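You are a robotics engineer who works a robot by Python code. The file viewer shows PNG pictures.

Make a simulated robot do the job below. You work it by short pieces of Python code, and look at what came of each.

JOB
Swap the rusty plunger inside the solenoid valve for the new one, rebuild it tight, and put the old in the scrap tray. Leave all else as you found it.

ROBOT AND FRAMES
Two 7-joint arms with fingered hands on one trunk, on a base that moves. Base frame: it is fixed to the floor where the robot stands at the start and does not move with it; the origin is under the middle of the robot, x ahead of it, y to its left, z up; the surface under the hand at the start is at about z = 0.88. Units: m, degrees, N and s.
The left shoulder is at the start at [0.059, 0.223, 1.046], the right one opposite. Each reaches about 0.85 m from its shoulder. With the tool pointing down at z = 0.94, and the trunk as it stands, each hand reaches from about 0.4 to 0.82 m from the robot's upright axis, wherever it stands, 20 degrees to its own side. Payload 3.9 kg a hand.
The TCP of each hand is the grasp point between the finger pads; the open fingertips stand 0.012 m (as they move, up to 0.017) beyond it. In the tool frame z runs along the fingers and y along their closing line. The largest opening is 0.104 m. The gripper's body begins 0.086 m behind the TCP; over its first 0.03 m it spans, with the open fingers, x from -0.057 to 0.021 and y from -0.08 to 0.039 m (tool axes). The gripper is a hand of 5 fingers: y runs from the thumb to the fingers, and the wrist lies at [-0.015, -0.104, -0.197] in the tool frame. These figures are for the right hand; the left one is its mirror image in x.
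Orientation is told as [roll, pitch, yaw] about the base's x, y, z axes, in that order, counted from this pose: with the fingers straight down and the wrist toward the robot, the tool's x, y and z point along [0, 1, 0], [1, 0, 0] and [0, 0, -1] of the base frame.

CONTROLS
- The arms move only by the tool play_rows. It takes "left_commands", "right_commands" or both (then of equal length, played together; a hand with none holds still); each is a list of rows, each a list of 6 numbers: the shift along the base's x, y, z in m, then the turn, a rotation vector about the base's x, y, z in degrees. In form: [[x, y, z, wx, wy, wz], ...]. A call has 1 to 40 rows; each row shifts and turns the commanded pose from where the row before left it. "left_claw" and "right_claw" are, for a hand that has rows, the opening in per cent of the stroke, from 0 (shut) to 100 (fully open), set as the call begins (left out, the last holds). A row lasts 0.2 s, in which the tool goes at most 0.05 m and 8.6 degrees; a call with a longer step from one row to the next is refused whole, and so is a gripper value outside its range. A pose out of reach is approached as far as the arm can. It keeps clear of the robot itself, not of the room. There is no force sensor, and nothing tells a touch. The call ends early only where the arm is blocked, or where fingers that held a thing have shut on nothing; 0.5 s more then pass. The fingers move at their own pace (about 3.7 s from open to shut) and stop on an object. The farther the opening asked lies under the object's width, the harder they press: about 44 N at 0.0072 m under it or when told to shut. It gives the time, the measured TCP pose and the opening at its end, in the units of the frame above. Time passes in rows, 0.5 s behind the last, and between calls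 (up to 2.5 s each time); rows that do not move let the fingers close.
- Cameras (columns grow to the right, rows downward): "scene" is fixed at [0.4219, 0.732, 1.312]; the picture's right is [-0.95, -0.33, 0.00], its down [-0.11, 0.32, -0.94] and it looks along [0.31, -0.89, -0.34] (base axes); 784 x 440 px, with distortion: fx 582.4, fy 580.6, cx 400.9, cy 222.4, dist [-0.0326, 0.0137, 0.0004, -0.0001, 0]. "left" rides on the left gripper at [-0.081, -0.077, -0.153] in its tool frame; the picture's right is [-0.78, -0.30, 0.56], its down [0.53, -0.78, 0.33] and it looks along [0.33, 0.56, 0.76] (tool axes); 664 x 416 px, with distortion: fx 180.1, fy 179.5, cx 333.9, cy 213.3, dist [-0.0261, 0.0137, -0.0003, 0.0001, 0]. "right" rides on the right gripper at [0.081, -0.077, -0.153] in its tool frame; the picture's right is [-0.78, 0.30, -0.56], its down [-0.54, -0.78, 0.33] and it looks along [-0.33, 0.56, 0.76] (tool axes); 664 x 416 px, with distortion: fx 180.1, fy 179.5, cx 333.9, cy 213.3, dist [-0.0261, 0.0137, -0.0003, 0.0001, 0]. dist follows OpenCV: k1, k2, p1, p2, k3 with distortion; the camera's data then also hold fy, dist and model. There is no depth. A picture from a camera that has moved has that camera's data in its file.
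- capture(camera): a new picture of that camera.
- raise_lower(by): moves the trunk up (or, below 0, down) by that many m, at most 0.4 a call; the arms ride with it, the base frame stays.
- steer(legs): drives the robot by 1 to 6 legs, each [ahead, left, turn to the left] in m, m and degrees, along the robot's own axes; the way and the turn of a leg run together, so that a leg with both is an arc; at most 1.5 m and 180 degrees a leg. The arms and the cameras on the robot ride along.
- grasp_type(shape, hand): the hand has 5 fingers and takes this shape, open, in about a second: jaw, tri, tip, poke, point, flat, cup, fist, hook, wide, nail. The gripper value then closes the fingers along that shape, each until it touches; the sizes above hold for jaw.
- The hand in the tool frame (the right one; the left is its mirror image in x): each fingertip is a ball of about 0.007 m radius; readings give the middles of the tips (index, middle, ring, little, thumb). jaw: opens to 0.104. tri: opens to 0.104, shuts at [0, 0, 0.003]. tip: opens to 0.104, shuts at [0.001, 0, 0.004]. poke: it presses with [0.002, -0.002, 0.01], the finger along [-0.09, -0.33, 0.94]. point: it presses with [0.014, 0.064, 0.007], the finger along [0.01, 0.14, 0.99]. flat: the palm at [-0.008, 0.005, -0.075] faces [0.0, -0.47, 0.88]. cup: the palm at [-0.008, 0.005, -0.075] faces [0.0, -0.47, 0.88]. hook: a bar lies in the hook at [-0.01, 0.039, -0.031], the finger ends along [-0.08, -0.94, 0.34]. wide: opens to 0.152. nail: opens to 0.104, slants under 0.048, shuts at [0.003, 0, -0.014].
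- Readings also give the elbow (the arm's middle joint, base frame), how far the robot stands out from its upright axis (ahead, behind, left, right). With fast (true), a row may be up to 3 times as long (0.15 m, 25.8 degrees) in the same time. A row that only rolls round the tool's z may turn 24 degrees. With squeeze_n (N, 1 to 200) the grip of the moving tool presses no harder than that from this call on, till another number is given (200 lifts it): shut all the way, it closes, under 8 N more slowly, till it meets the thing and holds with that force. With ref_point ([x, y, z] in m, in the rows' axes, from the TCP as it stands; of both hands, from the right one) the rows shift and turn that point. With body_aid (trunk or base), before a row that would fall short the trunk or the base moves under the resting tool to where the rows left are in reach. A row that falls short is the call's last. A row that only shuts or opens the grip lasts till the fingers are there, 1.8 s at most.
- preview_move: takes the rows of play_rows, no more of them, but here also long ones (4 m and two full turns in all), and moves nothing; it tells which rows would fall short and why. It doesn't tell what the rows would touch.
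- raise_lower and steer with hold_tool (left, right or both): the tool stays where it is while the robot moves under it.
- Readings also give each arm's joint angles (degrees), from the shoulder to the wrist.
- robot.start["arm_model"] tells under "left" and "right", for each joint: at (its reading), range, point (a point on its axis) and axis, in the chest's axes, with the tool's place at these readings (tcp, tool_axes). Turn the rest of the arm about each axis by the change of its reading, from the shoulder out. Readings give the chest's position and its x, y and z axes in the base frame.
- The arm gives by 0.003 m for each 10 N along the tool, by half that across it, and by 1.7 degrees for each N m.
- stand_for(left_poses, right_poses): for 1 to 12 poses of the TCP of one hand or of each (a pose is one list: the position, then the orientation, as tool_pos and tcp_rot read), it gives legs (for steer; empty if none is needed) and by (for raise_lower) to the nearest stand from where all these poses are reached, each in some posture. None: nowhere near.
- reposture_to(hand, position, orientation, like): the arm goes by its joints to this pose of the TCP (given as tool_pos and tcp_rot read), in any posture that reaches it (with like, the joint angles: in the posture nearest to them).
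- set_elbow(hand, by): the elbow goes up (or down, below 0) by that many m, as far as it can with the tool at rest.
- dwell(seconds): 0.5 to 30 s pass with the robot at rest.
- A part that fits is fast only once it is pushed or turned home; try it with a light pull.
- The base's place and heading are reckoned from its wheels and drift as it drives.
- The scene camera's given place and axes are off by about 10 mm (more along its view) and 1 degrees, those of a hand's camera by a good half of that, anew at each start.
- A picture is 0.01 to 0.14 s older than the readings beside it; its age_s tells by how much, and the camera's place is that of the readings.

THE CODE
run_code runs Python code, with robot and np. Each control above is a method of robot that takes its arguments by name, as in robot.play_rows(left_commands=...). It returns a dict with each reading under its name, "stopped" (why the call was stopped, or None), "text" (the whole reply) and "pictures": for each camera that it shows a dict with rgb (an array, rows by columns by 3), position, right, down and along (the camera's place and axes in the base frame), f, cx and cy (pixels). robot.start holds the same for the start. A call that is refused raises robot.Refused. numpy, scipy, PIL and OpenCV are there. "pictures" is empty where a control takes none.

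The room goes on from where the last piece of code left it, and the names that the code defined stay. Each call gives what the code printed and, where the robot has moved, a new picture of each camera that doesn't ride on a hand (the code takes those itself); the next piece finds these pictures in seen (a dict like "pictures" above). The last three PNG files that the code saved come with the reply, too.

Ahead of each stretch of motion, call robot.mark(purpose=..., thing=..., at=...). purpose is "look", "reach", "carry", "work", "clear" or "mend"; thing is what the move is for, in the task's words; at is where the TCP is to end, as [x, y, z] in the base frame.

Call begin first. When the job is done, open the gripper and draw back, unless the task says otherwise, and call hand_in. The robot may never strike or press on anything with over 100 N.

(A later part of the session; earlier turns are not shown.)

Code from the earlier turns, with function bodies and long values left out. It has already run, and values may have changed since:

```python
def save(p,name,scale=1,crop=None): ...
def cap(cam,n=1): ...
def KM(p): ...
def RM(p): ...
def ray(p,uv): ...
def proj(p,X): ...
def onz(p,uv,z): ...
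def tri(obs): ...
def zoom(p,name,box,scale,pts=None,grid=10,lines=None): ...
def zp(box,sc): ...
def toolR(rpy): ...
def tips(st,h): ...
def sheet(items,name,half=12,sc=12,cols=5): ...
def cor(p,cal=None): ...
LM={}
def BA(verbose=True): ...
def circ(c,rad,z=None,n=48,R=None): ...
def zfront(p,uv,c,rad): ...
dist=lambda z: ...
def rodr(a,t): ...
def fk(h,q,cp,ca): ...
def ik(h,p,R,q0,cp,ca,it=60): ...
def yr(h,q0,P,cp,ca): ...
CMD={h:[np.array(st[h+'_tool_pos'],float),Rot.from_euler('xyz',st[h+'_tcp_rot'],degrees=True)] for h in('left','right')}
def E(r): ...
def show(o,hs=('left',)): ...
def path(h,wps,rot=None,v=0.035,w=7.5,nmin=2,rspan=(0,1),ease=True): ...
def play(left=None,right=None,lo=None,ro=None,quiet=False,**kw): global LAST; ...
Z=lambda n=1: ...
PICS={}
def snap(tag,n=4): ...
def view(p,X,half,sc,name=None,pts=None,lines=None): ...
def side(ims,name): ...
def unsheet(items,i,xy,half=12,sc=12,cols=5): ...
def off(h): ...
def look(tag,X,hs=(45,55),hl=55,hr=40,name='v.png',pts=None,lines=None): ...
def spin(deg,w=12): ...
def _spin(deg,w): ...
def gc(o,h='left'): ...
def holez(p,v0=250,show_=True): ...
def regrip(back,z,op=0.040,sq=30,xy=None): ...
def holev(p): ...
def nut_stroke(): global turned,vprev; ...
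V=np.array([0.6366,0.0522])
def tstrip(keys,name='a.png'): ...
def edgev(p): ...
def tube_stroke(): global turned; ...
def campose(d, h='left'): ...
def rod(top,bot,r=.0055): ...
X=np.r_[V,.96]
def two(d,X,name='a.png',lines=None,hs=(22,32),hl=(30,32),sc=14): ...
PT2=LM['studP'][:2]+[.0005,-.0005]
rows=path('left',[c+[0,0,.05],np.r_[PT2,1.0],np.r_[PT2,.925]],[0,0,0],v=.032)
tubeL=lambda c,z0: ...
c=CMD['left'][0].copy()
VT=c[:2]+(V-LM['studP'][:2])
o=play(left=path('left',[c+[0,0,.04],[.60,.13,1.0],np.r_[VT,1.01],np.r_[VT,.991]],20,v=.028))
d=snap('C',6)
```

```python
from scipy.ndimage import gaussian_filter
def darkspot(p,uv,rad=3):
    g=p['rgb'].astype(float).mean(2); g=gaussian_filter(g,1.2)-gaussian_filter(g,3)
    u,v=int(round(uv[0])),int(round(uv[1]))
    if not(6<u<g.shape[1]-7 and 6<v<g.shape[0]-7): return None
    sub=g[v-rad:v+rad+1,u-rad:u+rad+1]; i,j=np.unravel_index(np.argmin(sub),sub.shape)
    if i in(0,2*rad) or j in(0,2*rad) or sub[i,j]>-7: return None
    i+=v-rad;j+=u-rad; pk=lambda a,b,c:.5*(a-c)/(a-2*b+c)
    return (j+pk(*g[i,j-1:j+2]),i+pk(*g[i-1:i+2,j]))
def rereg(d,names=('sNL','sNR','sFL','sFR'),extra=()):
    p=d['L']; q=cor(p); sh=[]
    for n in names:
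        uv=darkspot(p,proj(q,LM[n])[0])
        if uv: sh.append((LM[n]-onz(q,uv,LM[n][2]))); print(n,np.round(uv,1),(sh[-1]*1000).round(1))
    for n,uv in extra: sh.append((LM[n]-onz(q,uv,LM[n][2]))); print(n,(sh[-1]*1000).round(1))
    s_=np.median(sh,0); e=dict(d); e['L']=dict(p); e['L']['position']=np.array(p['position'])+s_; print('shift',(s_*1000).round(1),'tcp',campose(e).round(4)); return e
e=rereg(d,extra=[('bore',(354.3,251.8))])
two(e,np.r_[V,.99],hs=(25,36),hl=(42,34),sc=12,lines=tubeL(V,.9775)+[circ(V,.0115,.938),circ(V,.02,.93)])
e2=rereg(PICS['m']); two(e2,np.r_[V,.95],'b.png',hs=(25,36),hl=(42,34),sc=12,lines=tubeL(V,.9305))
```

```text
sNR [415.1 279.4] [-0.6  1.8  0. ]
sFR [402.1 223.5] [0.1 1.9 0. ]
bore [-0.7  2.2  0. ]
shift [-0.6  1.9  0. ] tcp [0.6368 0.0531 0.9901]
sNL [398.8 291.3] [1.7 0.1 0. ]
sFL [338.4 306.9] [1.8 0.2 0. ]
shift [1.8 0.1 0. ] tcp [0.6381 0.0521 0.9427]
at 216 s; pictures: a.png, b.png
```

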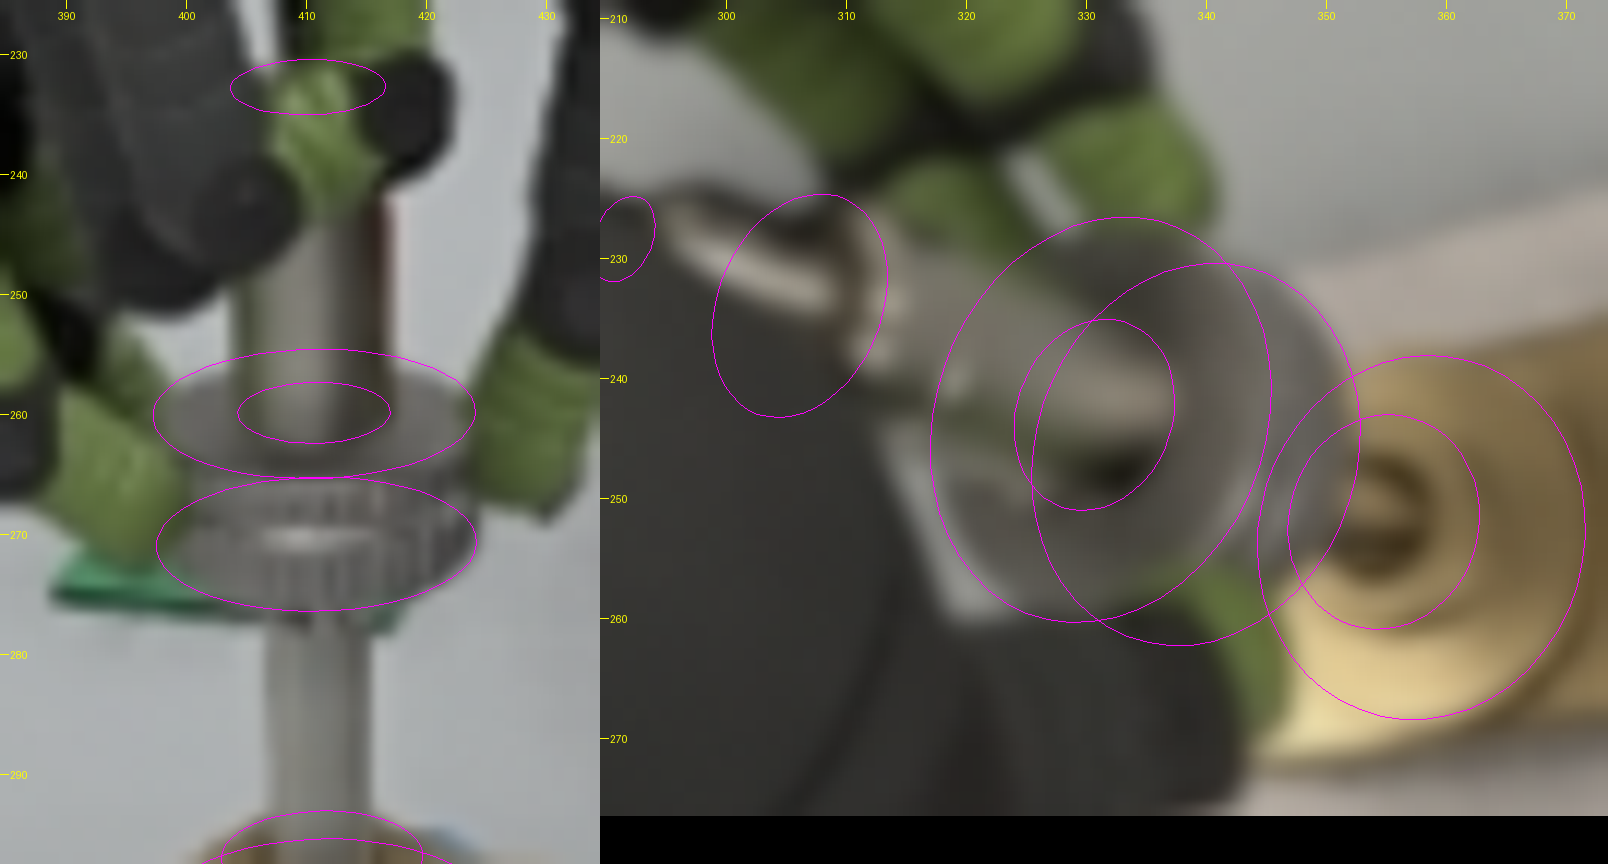

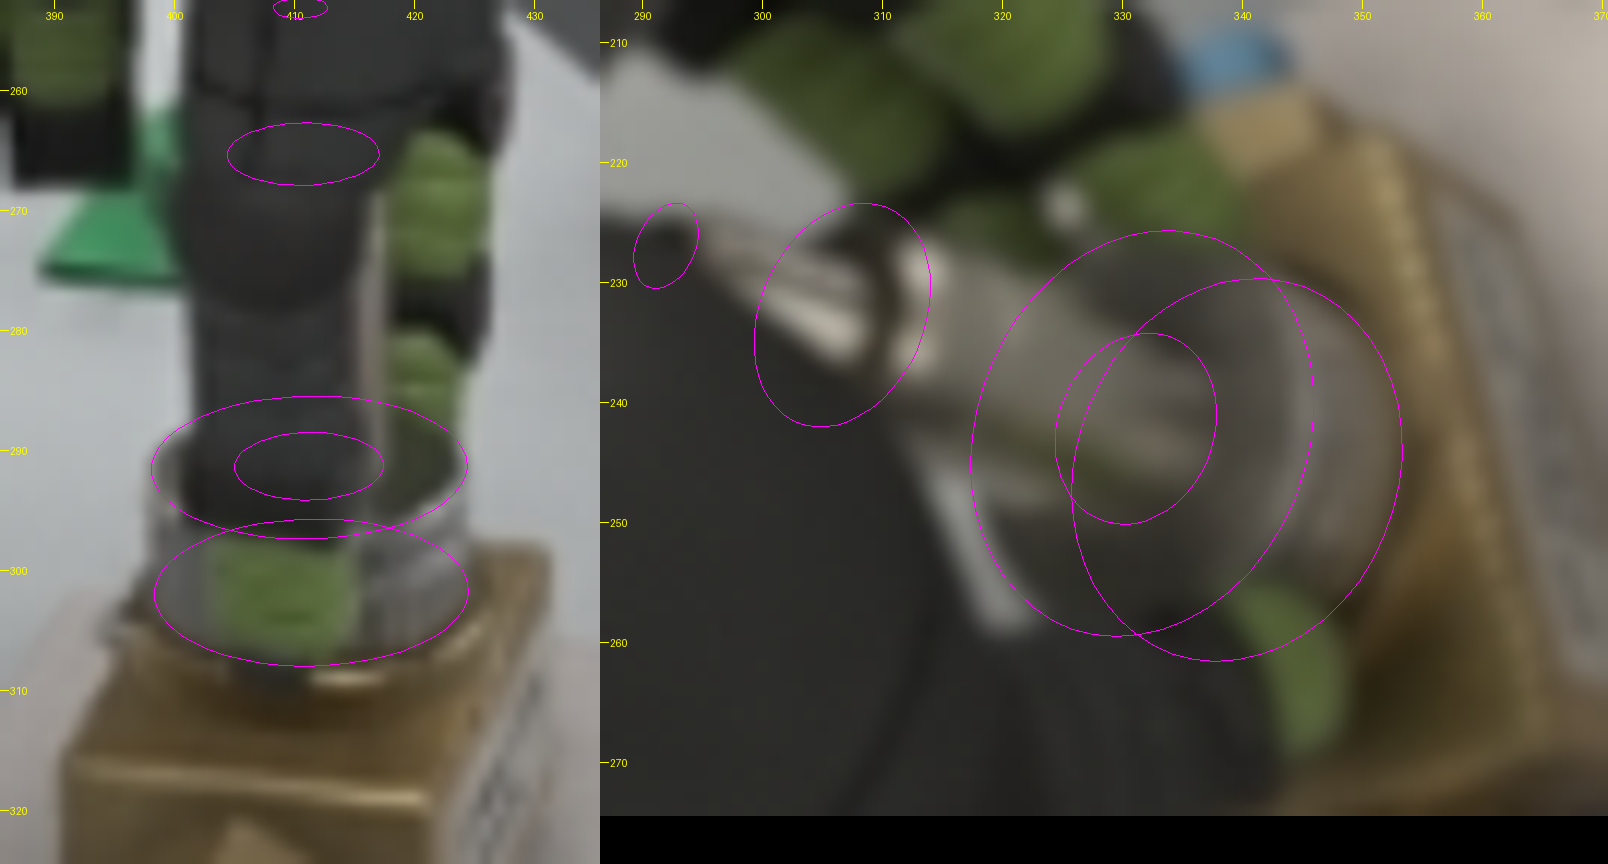

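```python
o=play(left=path('left',[CMD['left'][0]+[.0002,0,-.024]],v=.004)); gc(o)
d=snap('D',6); e=rereg(d); two(e,np.r_[V,.97],hs=(25,36),hl=(42,34),sc=12,lines=tubeL(V,.9535)+[circ(V,.0115,.938),circ(V,.02,.93)])
for sg in (1,-1):
    print(robot.preview_move(left_commands=[[0,0,-.02,0,0,0]]+[[0,0,0,0,0,10*sg]]*18)['text'][:150])
```

```text
t 217.7 stopped None chest [0.0932, -0.0015, 1.0554] base [0.0706, 0.0044, 0.1]
left [0.6362, 0.0522, 0.9663] [0.2, 0.3, 19.7] open 0.0265 cmd [0.6358 0.0517 0.967 ] [ 0.  0. 20.] 
 tips [[-0.0098, 0.0187, 0.0037], [0.0087, 0.0198, 0.0033], [0.0247, -0.004, -0.0661], [0.0368, -0.0061, -0.0703], [0.0015, -0.023, 0.0029]] 
 q [117.4, 20.0, -91.4, 93.5, 69.9, -95.1, 90.6]
left joints allow a turn about the tool's z of [160.0, -90.0]
grasp centre tool [ 0.6 -0.9] r 22.2 base [0.6352 0.0525 0.963 ]
sNR [411.7 278.1] [-0.4  1.5  0. ]
sFR [397.9 218.2] [-0.3  1.3  0. ]
shift [-0.4  1.4  0. ] tcp [0.637  0.0529 0.9685]
left hand would fall short: row 12, 13, 14, 15, 16, 17, 18, 19 (row 12: joint 3, 6 at its end (1 is at the shoulder); short by 0.001 m and 10.0 degree
left hand would fall short: row 19 (row 19: joint 5, 6 at its end (1 is at the shoulder); short by 0.002 m and 7.0 degrees; no clear posture reaches t
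at 218 s; pictures: scene, a.png
```

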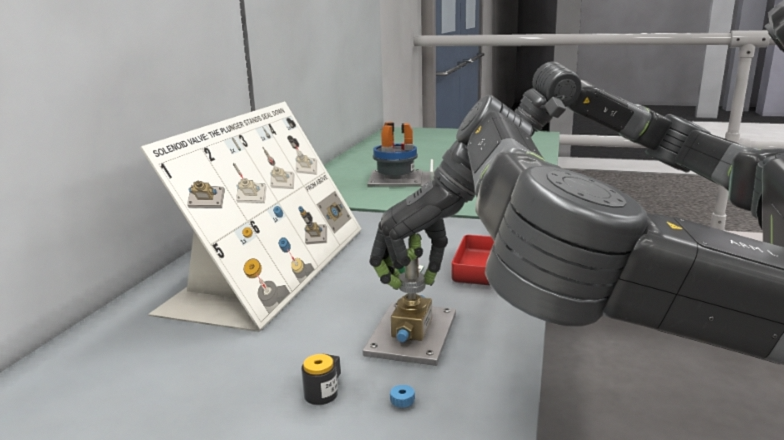

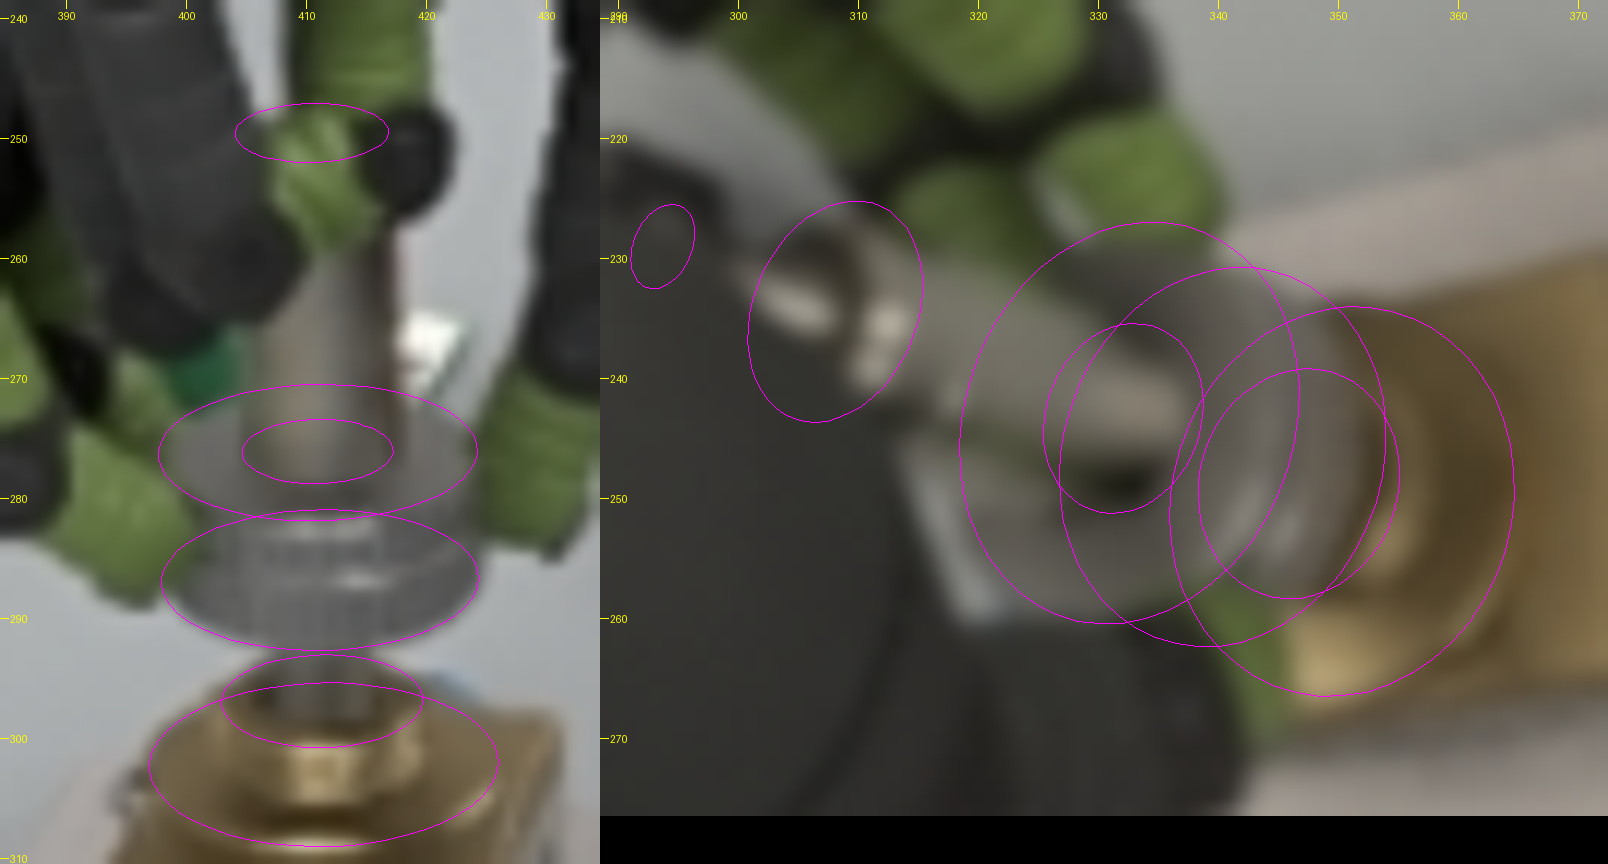

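```python
o=play(left=path('left',[CMD['left'][0]+[.0006,0,-.0215]],v=.004)); gc(o)
d=snap('E',6); e=rereg(d); two(e,np.r_[V,.95],hs=(25,36),hl=(42,34),sc=12,lines=tubeL(V,.9335)); print(edgev(d['S']))
```

```text
t 219.6 stopped None chest [0.0934, -0.0015, 1.0554] base [0.0706, 0.0044, 0.1]
left [0.6375, 0.0497, 0.9469] [0.2, 0.2, 19.7] open 0.0269 cmd [0.6364 0.0517 0.9455] [ 0.  0. 20.] 
 tips [[-0.0092, 0.0194, 0.0044], [0.0087, 0.0198, 0.0033], [0.0247, -0.004, -0.0661], [0.0368, -0.0061, -0.0703], [0.0001, -0.0227, 0.0026]] 
 q [115.4, 20.1, -92.3, 94.6, 67.9, -94.1, 92.2]
left joints allow a turn about the tool's z of [160.0, -90.0]
grasp centre tool [ 0.2 -0.6] r 22.1 base [0.6369 0.0497 0.9435]
sNR [406.8 277.7] [-0.5  1.3  0. ]
sFR [392.7 213.6] [-0.2  1.   0. ]
shift [-0.3  1.2  0. ] tcp [0.6378 0.052  0.9471]
305.28
at 220 s; pictures: scene, a.png
```

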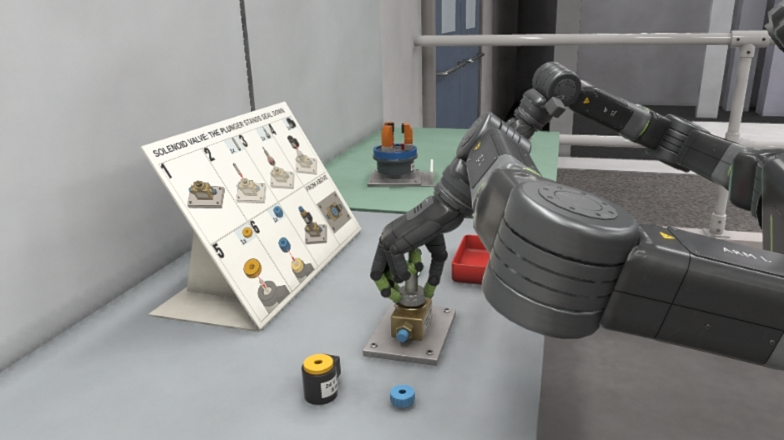

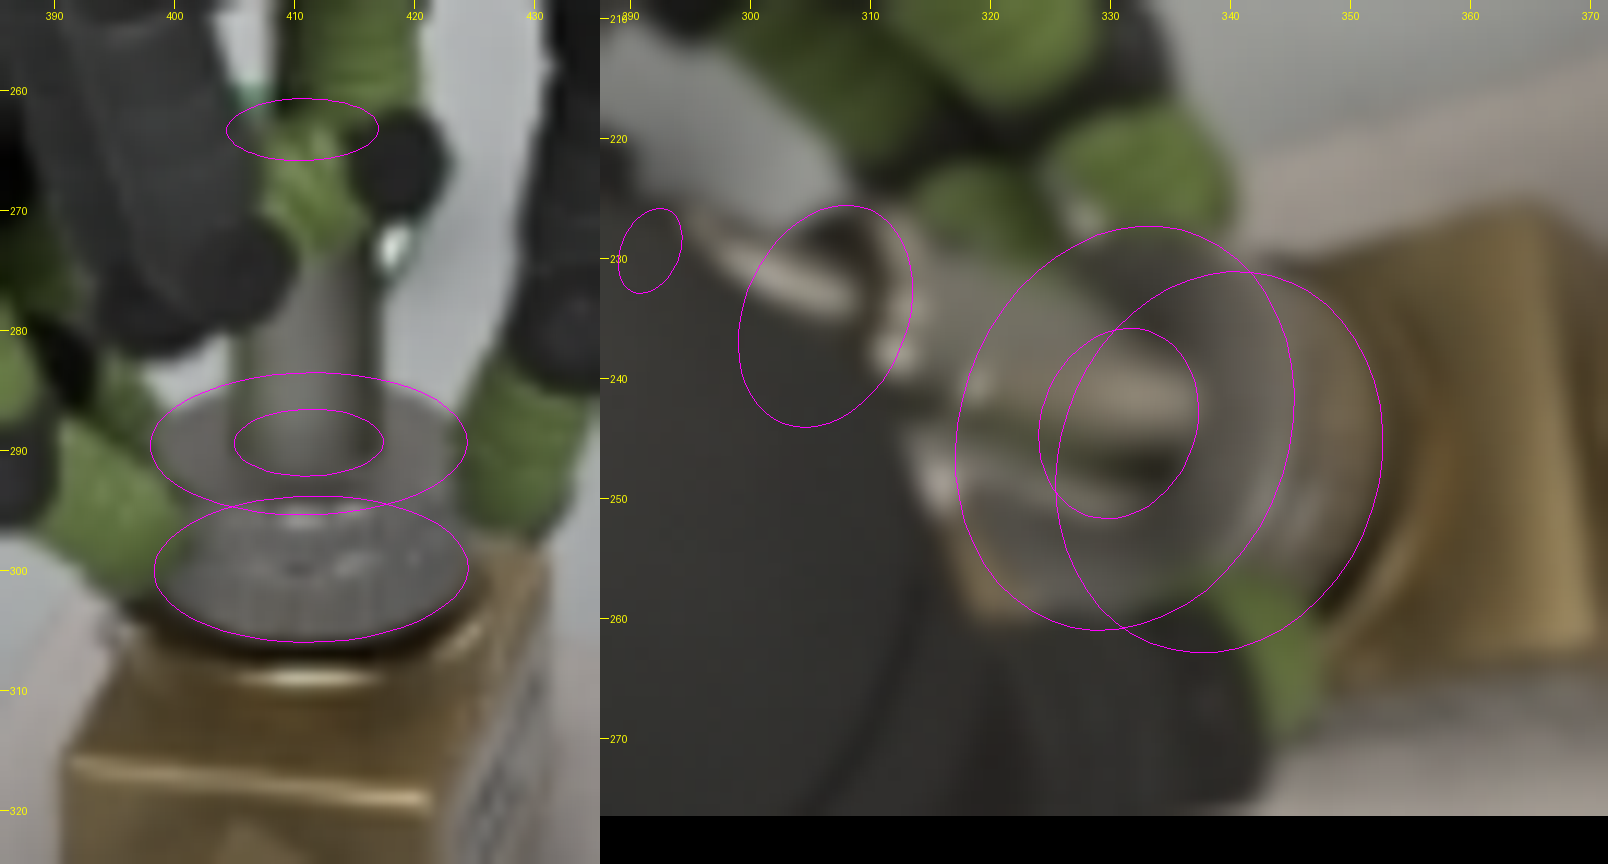

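```python
robot.mark(purpose='work',thing='plunger tube of the solenoid valve',at=[V[0],V[1],.9425])
r_=spin(-140,12); r_[0,2]=-.0008
o=play(left=r_); gc(o); turned=140
d=snap('F',4); e=rereg(d)
play(left=Z(1),lo=.044,quiet=True)
r_=spin(215,20); r_[0,:3]=[0,.0003,.0005]
o=play(left=r_)
d=snap('G',6); e=rereg(d); two(e,np.r_[V,.95],hs=(25,36),hl=(42,34),sc=12); print(edgev(d['S']))
```

```text
t 222.6 stopped None chest [0.0918, -0.0017, 1.0546] base [0.0706, 0.0044, 0.2]
left [0.6365, 0.0514, 0.9473] [0.2, -0.4, -120.2] open 0.0275 cmd [0.6364 0.0517 0.9447] [   0.    0. -120.] 
 tips [[-0.0079, 0.0202, 0.0047], [0.0091, 0.0189, 0.0036], [0.0247, -0.004, -0.0661], [0.0368, -0.0061, -0.0703], [0.0001, -0.0227, 0.0026]] 
 q [102.0, 15.1, -72.2, 51.5, 117.7, -99.0, -76.5]
left joints allow a turn about the tool's z of [20.0, -240.0]
grasp centre tool [-0.9 -0.7] r 22.0 base [0.636  0.0525 0.9437]
sNL [411.4 248.8] [0.6 0.9 0. ]
sNR [341.2 213.7] [-0.6 -5.1  0. ]
sFL [377.5 309.7] [0.5 0.7 0. ]
sFR [313.9 254. ] [2.5 1.7 0. ]
shift [0.5 0.8 0. ] tcp [0.6366 0.0514 0.947 ]
t 227.9 stopped None chest [0.0925, -0.0022, 1.0528] base [0.0706, 0.0044, 0.2]
left [0.6375, 0.0518, 0.9452] [0.3, 0.1, 95.2] open 0.0434 cmd [0.6364 0.052  0.9452] [ 0.  0. 95.] 
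 tips [[-0.0082, 0.0294, 0.0044], [0.0088, 0.0305, 0.0038], [0.0243, -0.007, -0.0548], [0.0377, -0.0076, -0.0613], [0.0002, -0.0299, 0.0026]] 
 q [122.2, -4.3, -112.6, 54.5, 101.6, -115.7, 144.3]
left joints allow a turn about the tool's z of [240.0, -20.0]
sNR [342.9 308.9] [-0.9 -0.2  0. ]
sFL [365.4 203.8] [-2.9  2.7  0. ]
sFR [401.9 286.6] [-1.  -0.2  0. ]
shift [-1.  -0.2  0. ] tcp [0.6374 0.0526 0.9464]
306.29
at 228 s; pictures: scene, a.png
```

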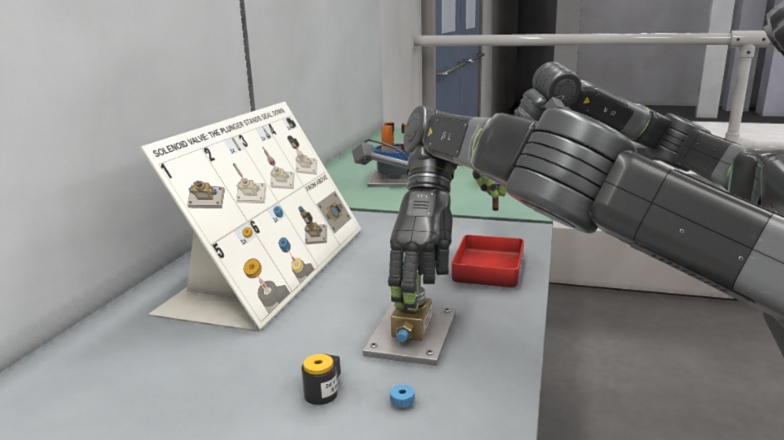

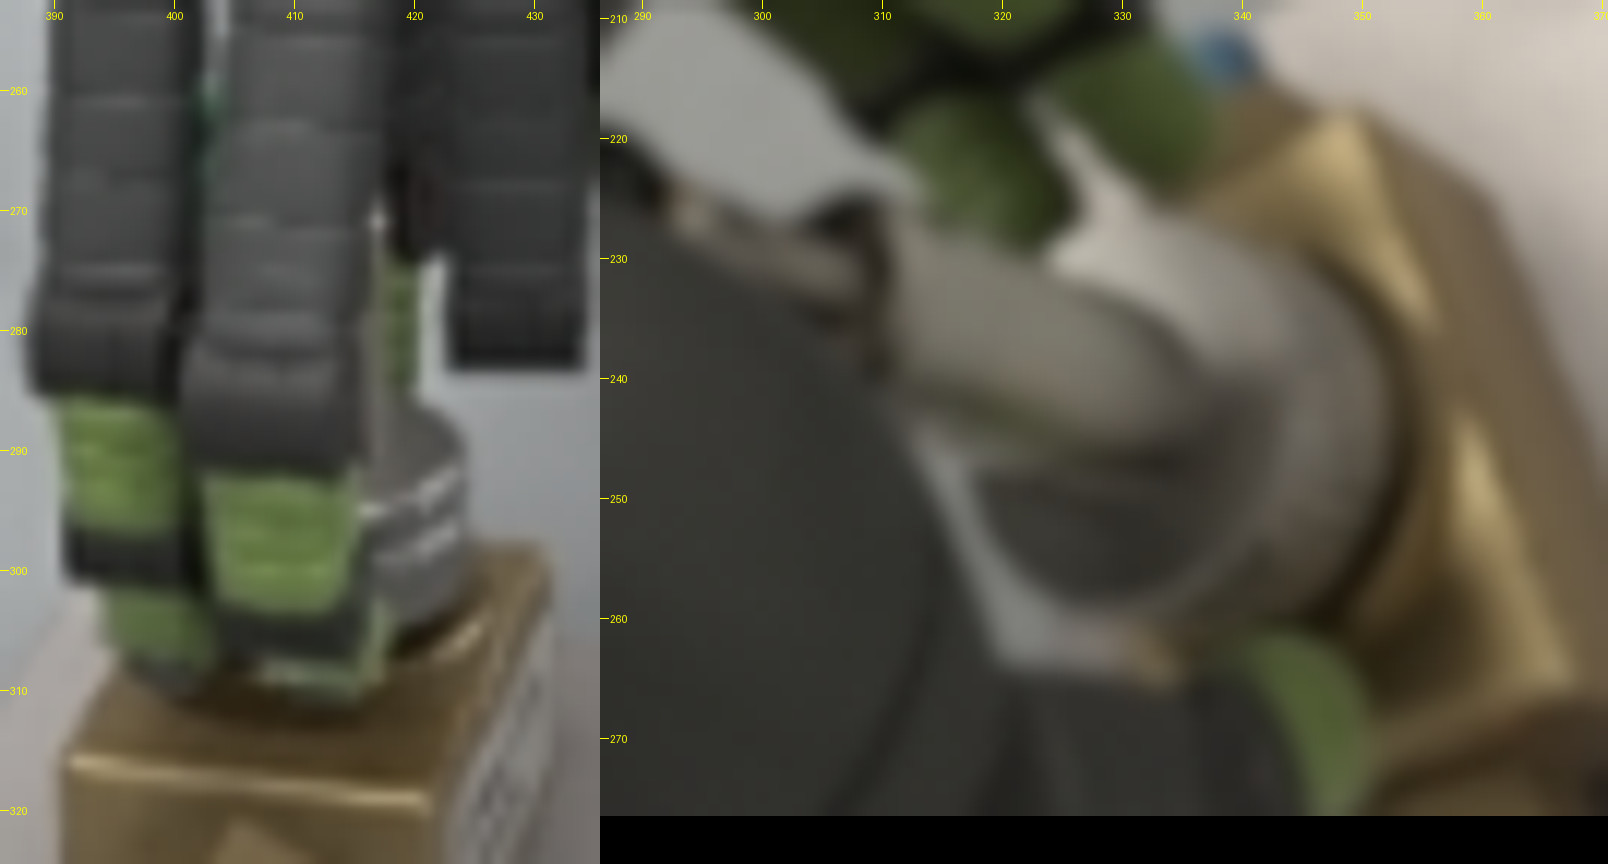

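```python
prof=lambda p:p['rgb'][294:309,419:422,2].mean(1).round().astype(int).tolist()
def cw_stroke(pitch,op,tag,sq=16):
    global turned
    o=play(left=Z(1),lo=0,squeeze_n=sq,quiet=True); gc(o)
    r_=spin(-215,14); r_[0,2]=-pitch*215/360
    o=play(left=r_,quiet=True); turned+=215; print(turned,o['left_tool_pos'],o['left_tcp_rot'],o['left_fingertips'][:2]); gc(o)
    snap(tag+'e%d'%turned)
    if o['stopped']: return True
    play(left=Z(1),lo=op,quiet=True)
    o=play(left=spin(215,20),quiet=True)
    snap(tag+'%d'%turned); return bool(o['stopped'])
for k in range(2):
    if cw_stroke(.001,.044,'T'): break
for k in ('E','G','T355','T570','l'): print(k,prof(PICS[k]['S']))
tstrip(['E','G','T355','T570','l'])
```

```text
grasp centre tool [-0.9 -0.4] r 22.3 base [0.6386 0.052  0.9417]
355 [0.6372, 0.0514, 0.9449] [0.2, 0.0, -119.7] [[-0.0095, 0.0202, 0.0045], [0.0091, 0.0203, 0.0043]]
grasp centre tool [-0.1  0.2] r 22.1 base [0.637  0.0512 0.9412]
grasp centre tool [-1.8  0. ] r 22.8 base [0.6384 0.0515 0.9413]
570 [0.6363, 0.0517, 0.9443] [0.3, -0.2, -119.7] [[-0.0088, 0.0207, 0.004], [0.009, 0.0201, 0.0033]]
grasp centre tool [-0.6  0.4] r 21.9 base [0.6356 0.0516 0.9407]
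E [95, 93, 90, 92, 92, 94, 89, 88, 89, 86, 64, 26, 12, 22, 39]
G [121, 99, 83, 92, 112, 105, 86, 78, 77, 76, 64, 28, 15, 27, 46]
T355 [110, 98, 86, 85, 112, 111, 85, 77, 75, 74, 71, 52, 26, 30, 47]
T570 [101, 106, 92, 76, 89, 110, 95, 79, 73, 74, 72, 55, 30, 34, 47]
l [74, 99, 114, 105, 96, 101, 107, 103, 90, 85, 84, 78, 63, 50, 59]
at 249 s; pictures: scene, a.png
```

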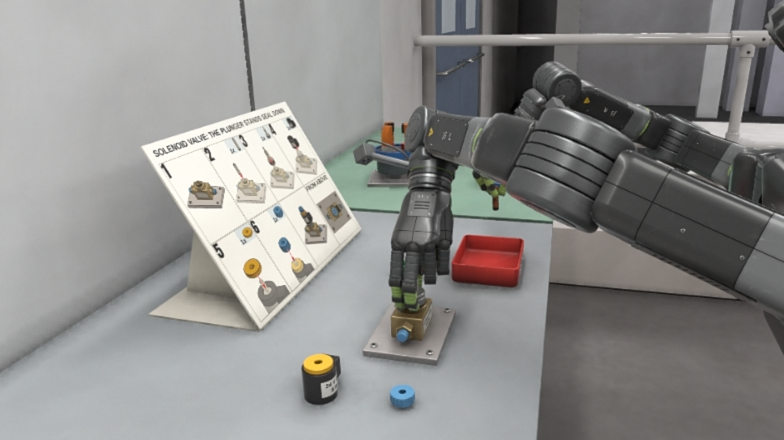

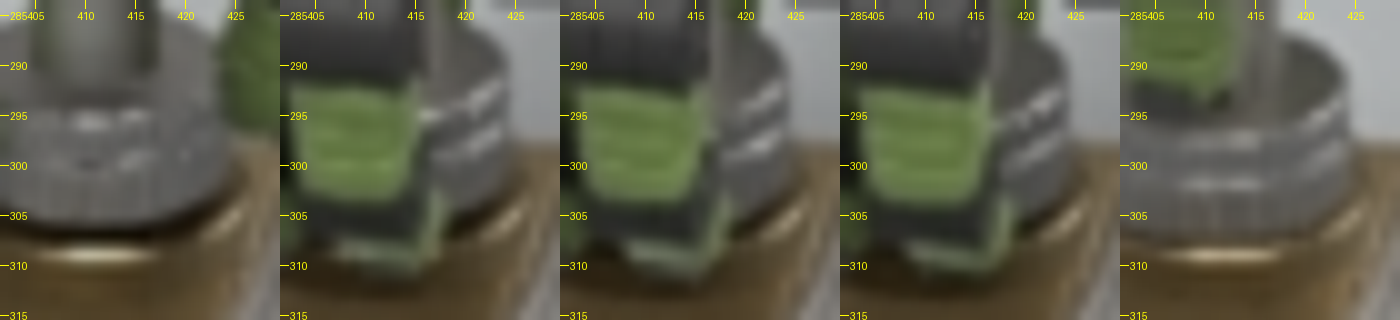

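```python
for k in range(2):
    if cw_stroke(.001,.044,'T'): break
for k in ('T570','T785','T1000','t145','l'): print(k,prof(PICS[k]['S']))
tstrip(['T355','T570','T785','T1000','l'])
side([zoom(PICS[k]['L'],None,(315,215,365,270),9) for k in('Te785','Te1000','m')],'b.png')
```

```text
grasp centre tool [-1.5 -0.4] r 23.0 base [0.6381 0.0511 0.9404]
785 [0.6377, 0.0506, 0.9437] [0.1, -0.3, -119.9] [[-0.0098, 0.0199, 0.0044], [0.0093, 0.0199, 0.0034]]
grasp centre tool [-0.3 -0.6] r 22.7 base [0.6378 0.0513 0.9401]
grasp centre tool [-0.3 -1.4] r 23.1 base [0.6358 0.0512 0.9407]
1000 [0.6379, 0.0508, 0.944] [0.0, -0.3, -120.1] [[-0.0088, 0.0201, 0.0041], [0.009, 0.0207, 0.0031]]
grasp centre tool [ 0.8 -0.6] r 22.9 base [0.6389 0.0509 0.9405]
T570 [101, 106, 92, 76, 89, 110, 95, 79, 73, 74, 72, 55, 30, 34, 47]
T785 [86, 112, 93, 80, 80, 98, 100, 83, 76, 76, 76, 65, 45, 42, 49]
T1000 [86, 108, 100, 89, 84, 96, 112, 96, 78, 75, 75, 69, 64, 59, 55]
t145 [74, 108, 109, 100, 97, 106, 105, 102, 89, 85, 84, 79, 56, 49, 57]
l [74, 99, 114, 105, 96, 101, 107, 103, 90, 85, 84, 78, 63, 50, 59]
at 270 s; pictures: scene, a.png, b.png
```

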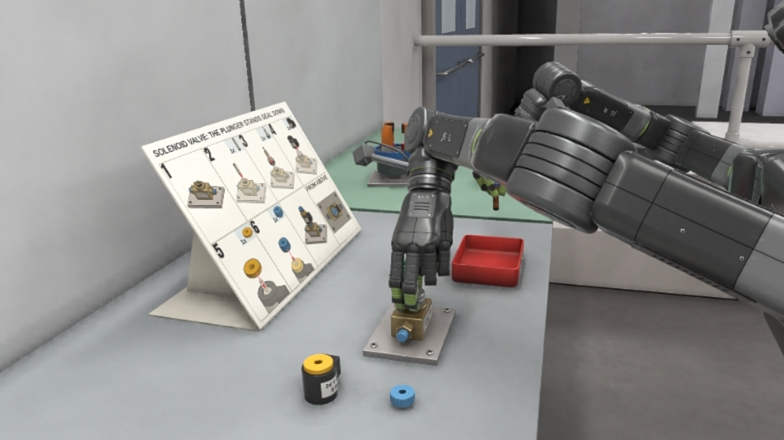

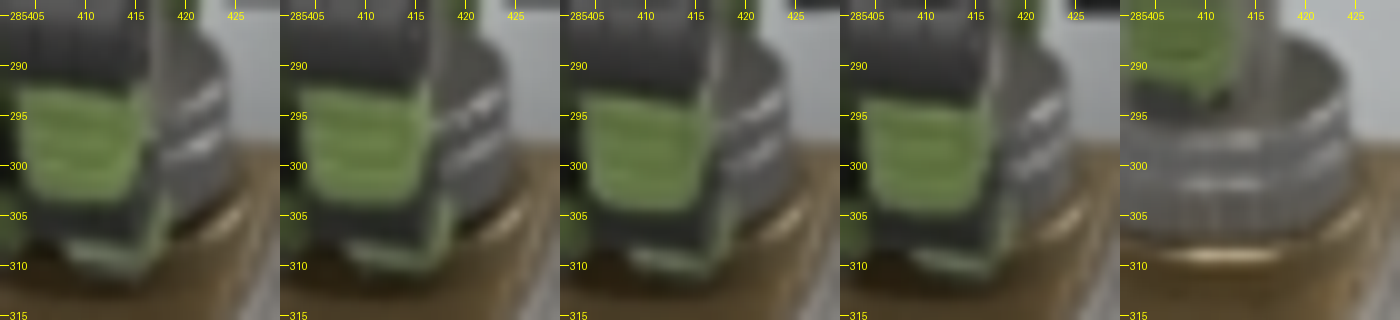

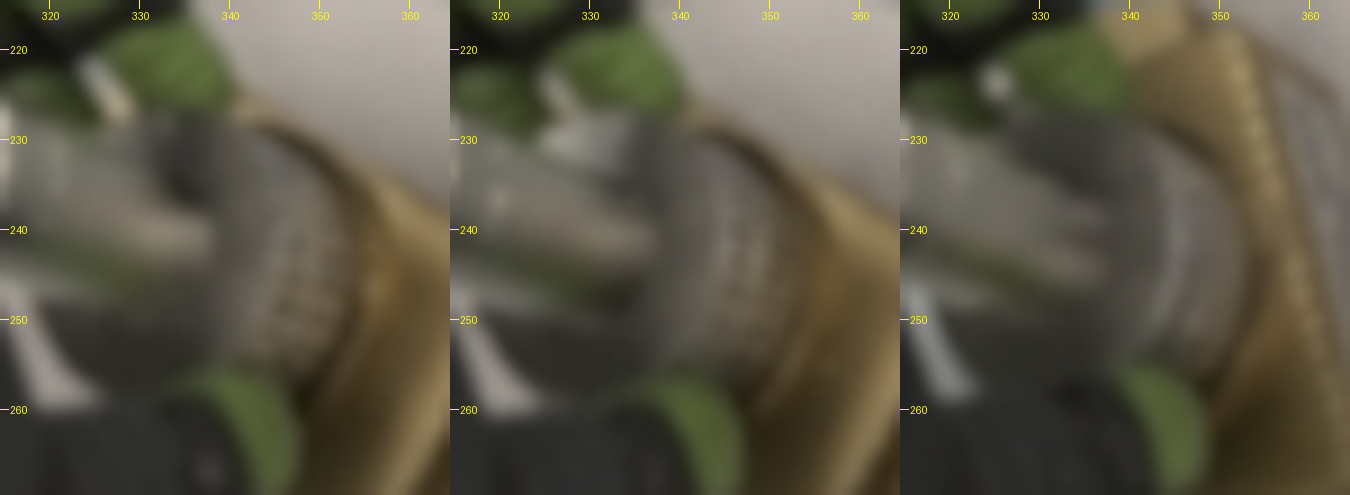

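```python
def twist(o):
    t=np.array(o['left_fingertips']); yaw=CMD['left'][1].as_euler('xyz',degrees=True)[2]
    tw=((t[0,0]+t[1,0])/2-t[4,0])*1000; lag=o['left_tcp_rot'][2]-yaw
    print('turned',turned,'yaw',round(yaw),'lag',round(lag,1),'twist',round(tw,1),(t[[0,1,4]]*1000).round(1).tolist(),o['stopped']); return lag,tw
o=play(left=Z(1),lo=0,squeeze_n=32,quiet=True); gc(o); twist(o)
for a in (70,30,25):
    o=play(left=spin(-a,10),quiet=True); turned+=a; lag,tw=twist(o); d=snap('U%d'%turned)
    if o['stopped'] or lag>1.2 or tw>5: break
two(d,np.r_[V,.95],hs=(25,36),hl=(42,34),sc=12); print(edgev(d['S']))
```

```text
grasp centre tool [-1.2 -0.2] r 21.9 base [0.6373 0.0519 0.9394]
turned 1000 yaw 95 lag 0.5 twist 1.4 [[-8.0, 20.7, 3.8], [8.1, 19.7, 3.0], [-1.4, -22.1, 3.1]] None
turned 1070 yaw 25 lag 0.5 twist -0.0 [[-9.8, 20.3, 3.8], [6.9, 20.0, 3.8], [-1.4, -22.1, 3.1]] None
turned 1100 yaw -5 lag 0.7 twist 6.2 [[-9.1, 21.6, 4.3], [10.3, 19.2, 3.2], [-5.6, -22.1, 3.6]] None
306.91
at 275 s; pictures: scene, a.png
```

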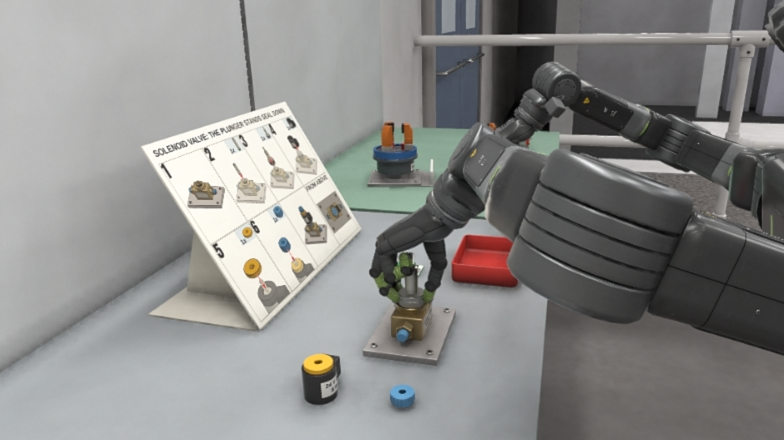

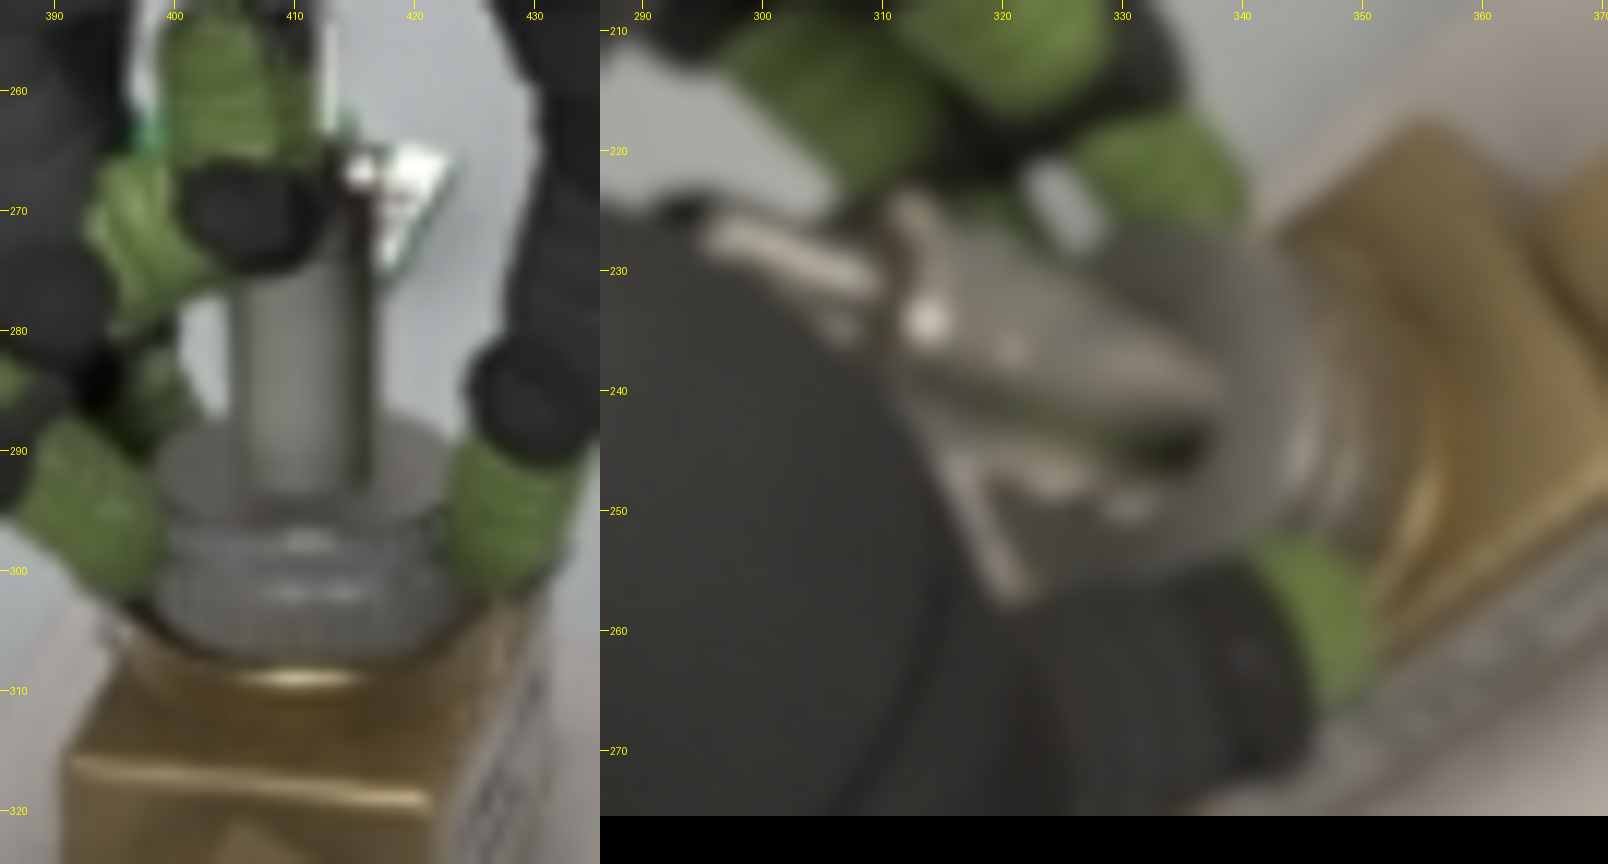

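```python
for a in (18,15):
    o=play(left=spin(-a,7),quiet=True); turned+=a; lag,tw=twist(o); d=snap('U%d'%turned)
    if o['stopped'] or lag>2.2 or tw>13: break
two(d,np.r_[V,.95],hs=(25,36),hl=(42,34),sc=12); print(edgev(d['S']))
side([zoom(PICS[k]['S'],None,(396,290,428,312),12,grid=5) for k in PICS if k[0]=='U'],'b.png')
```

```text
turned 1118 yaw -23 lag 0.9 twist 1.8 [[-10.0, 20.9, 4.2], [12.3, 17.8, 2.3], [-0.7, -20.1, 1.7]] None
turned 1133 yaw -38 lag 0.7 twist -11.8 [[-9.0, 15.5, 3.1], [7.7, 11.9, 1.0], [11.1, 5.5, -8.2]] None
306.8
at 278 s; pictures: scene, a.png, b.png
```

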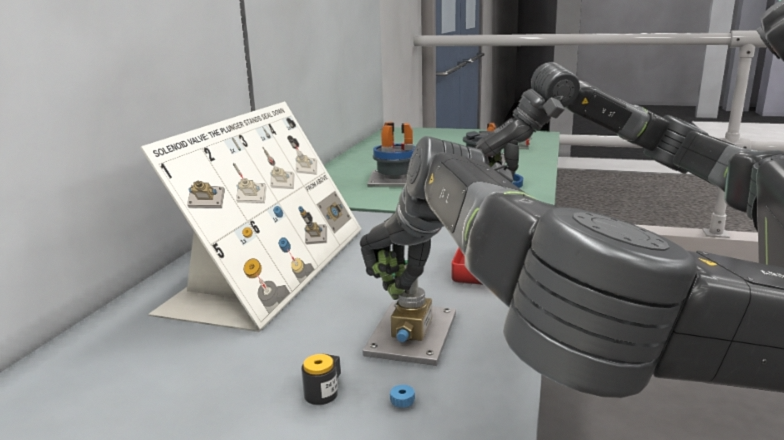

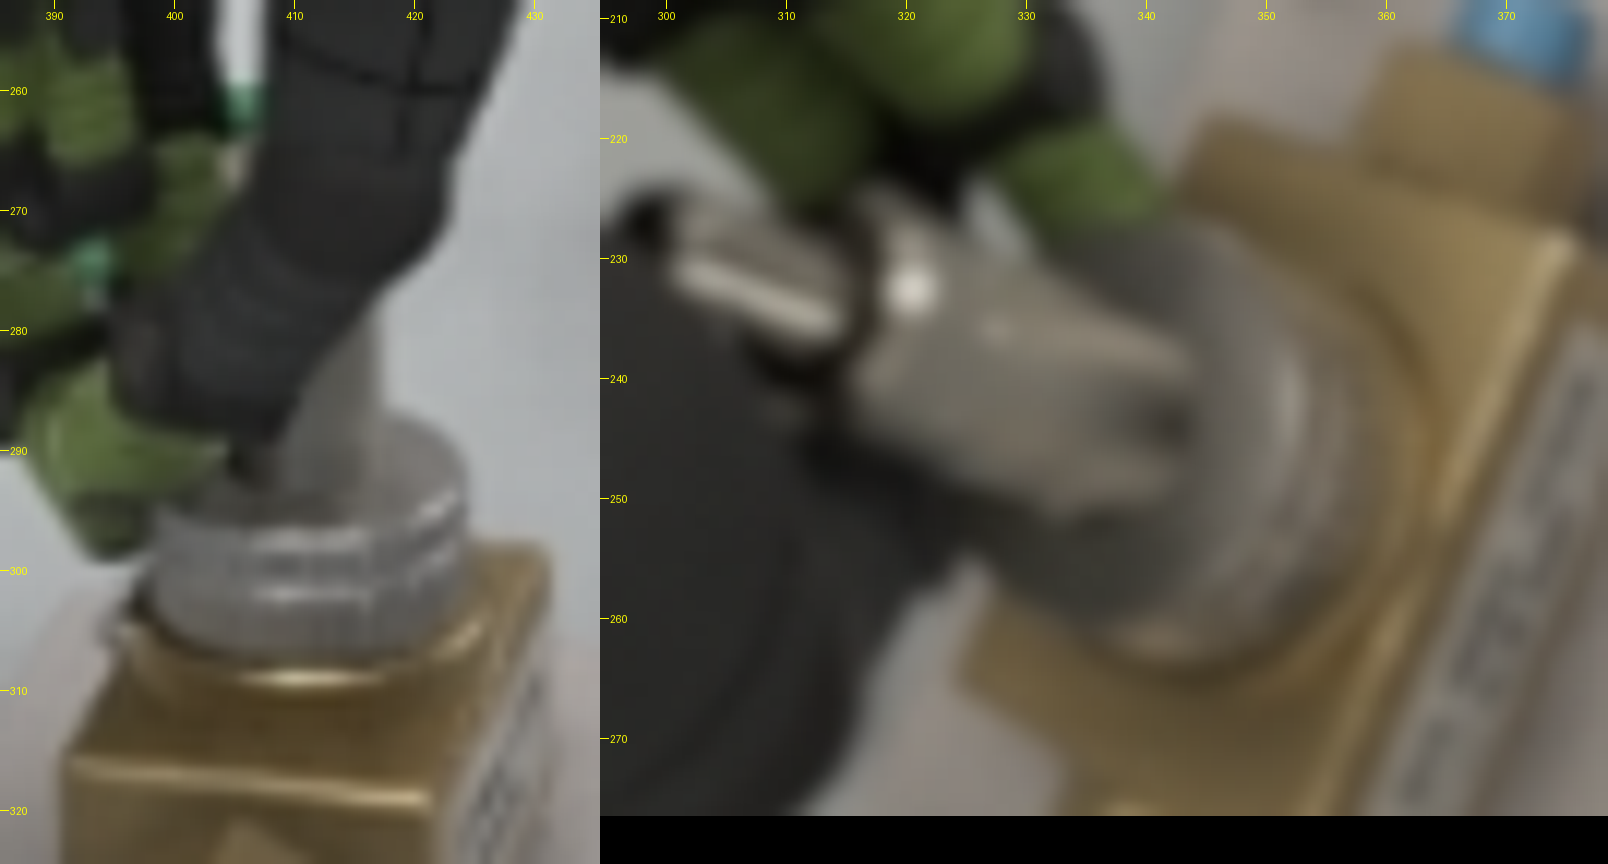

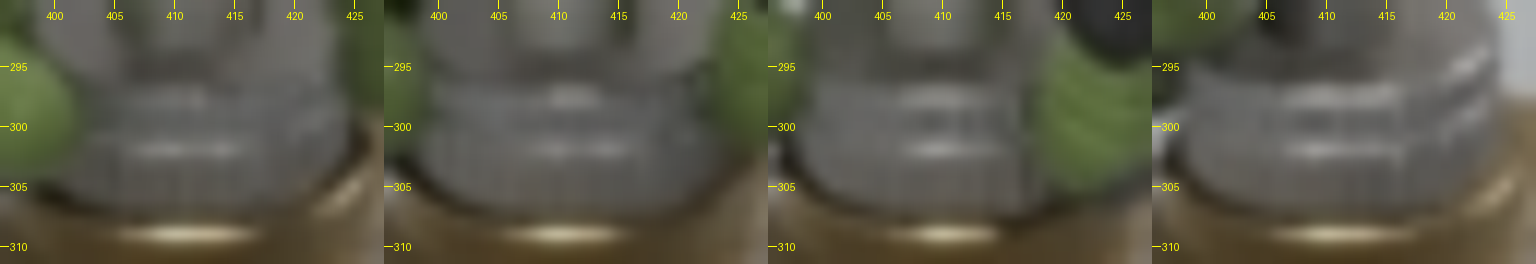

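```python
show(o)
robot.mark(purpose='mend',thing='plunger tube of the solenoid valve',at=[V[0],V[1],.942])
o=play(left=Z(1),lo=.046)
d=snap('W0'); e=rereg(d); two(e,np.r_[V,.95],hs=(35,36),hl=(42,34),sc=10)
```

```text
t 277.9 stopped None chest [0.0984, -0.0021, 1.052] base [0.0711, 0.0043, 0.1]
left [0.6451, 0.0554, 0.9432] [0.3, -0.4, -37.3] open 0.0157 cmd [0.6364 0.052  0.9428] [  0.   0. -38.] 
 tips [[-0.009, 0.0155, 0.0031], [0.0077, 0.0119, 0.001], [0.0246, -0.0051, -0.0661], [0.0378, -0.0062, -0.0711], [0.0111, 0.0055, -0.0082]] 
 q [119.6, 33.4, -99.5, 95.9, 88.6, -56.1, 29.3]
left joints allow a turn about the tool's z of [110.0, -150.0]
t 279.8 stopped None chest [0.0936, -0.0021, 1.0522] base [0.0706, 0.0044, 0.1]
left [0.636, 0.0533, 0.9427] [-0.1, 0.1, -37.7] open 0.0453 cmd [0.6364 0.052  0.9428] [  0.   0. -38.] 
 tips [[-0.0087, 0.0296, 0.0034], [0.0092, 0.0291, 0.005], [0.0251, -0.0074, -0.0559], [0.0363, -0.008, -0.0626], [-0.0002, -0.0303, 0.0042]] 
 q [119.5, 33.3, -99.4, 96.1, 89.3, -56.4, 29.0]
left joints allow a turn about the tool's z of [110.0, -150.0]
sNL [360.3 310.9] [-0.6  0.9  0. ]
sNR [398.1 217.5] [-0.9  1.   0. ]
sFR [348.8 204.3] [0.8 0.6 0. ]
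shift [-0.6  0.9  0. ] tcp [0.6368 0.0533 0.9434]
at 280 s; pictures: scene, a.png
```

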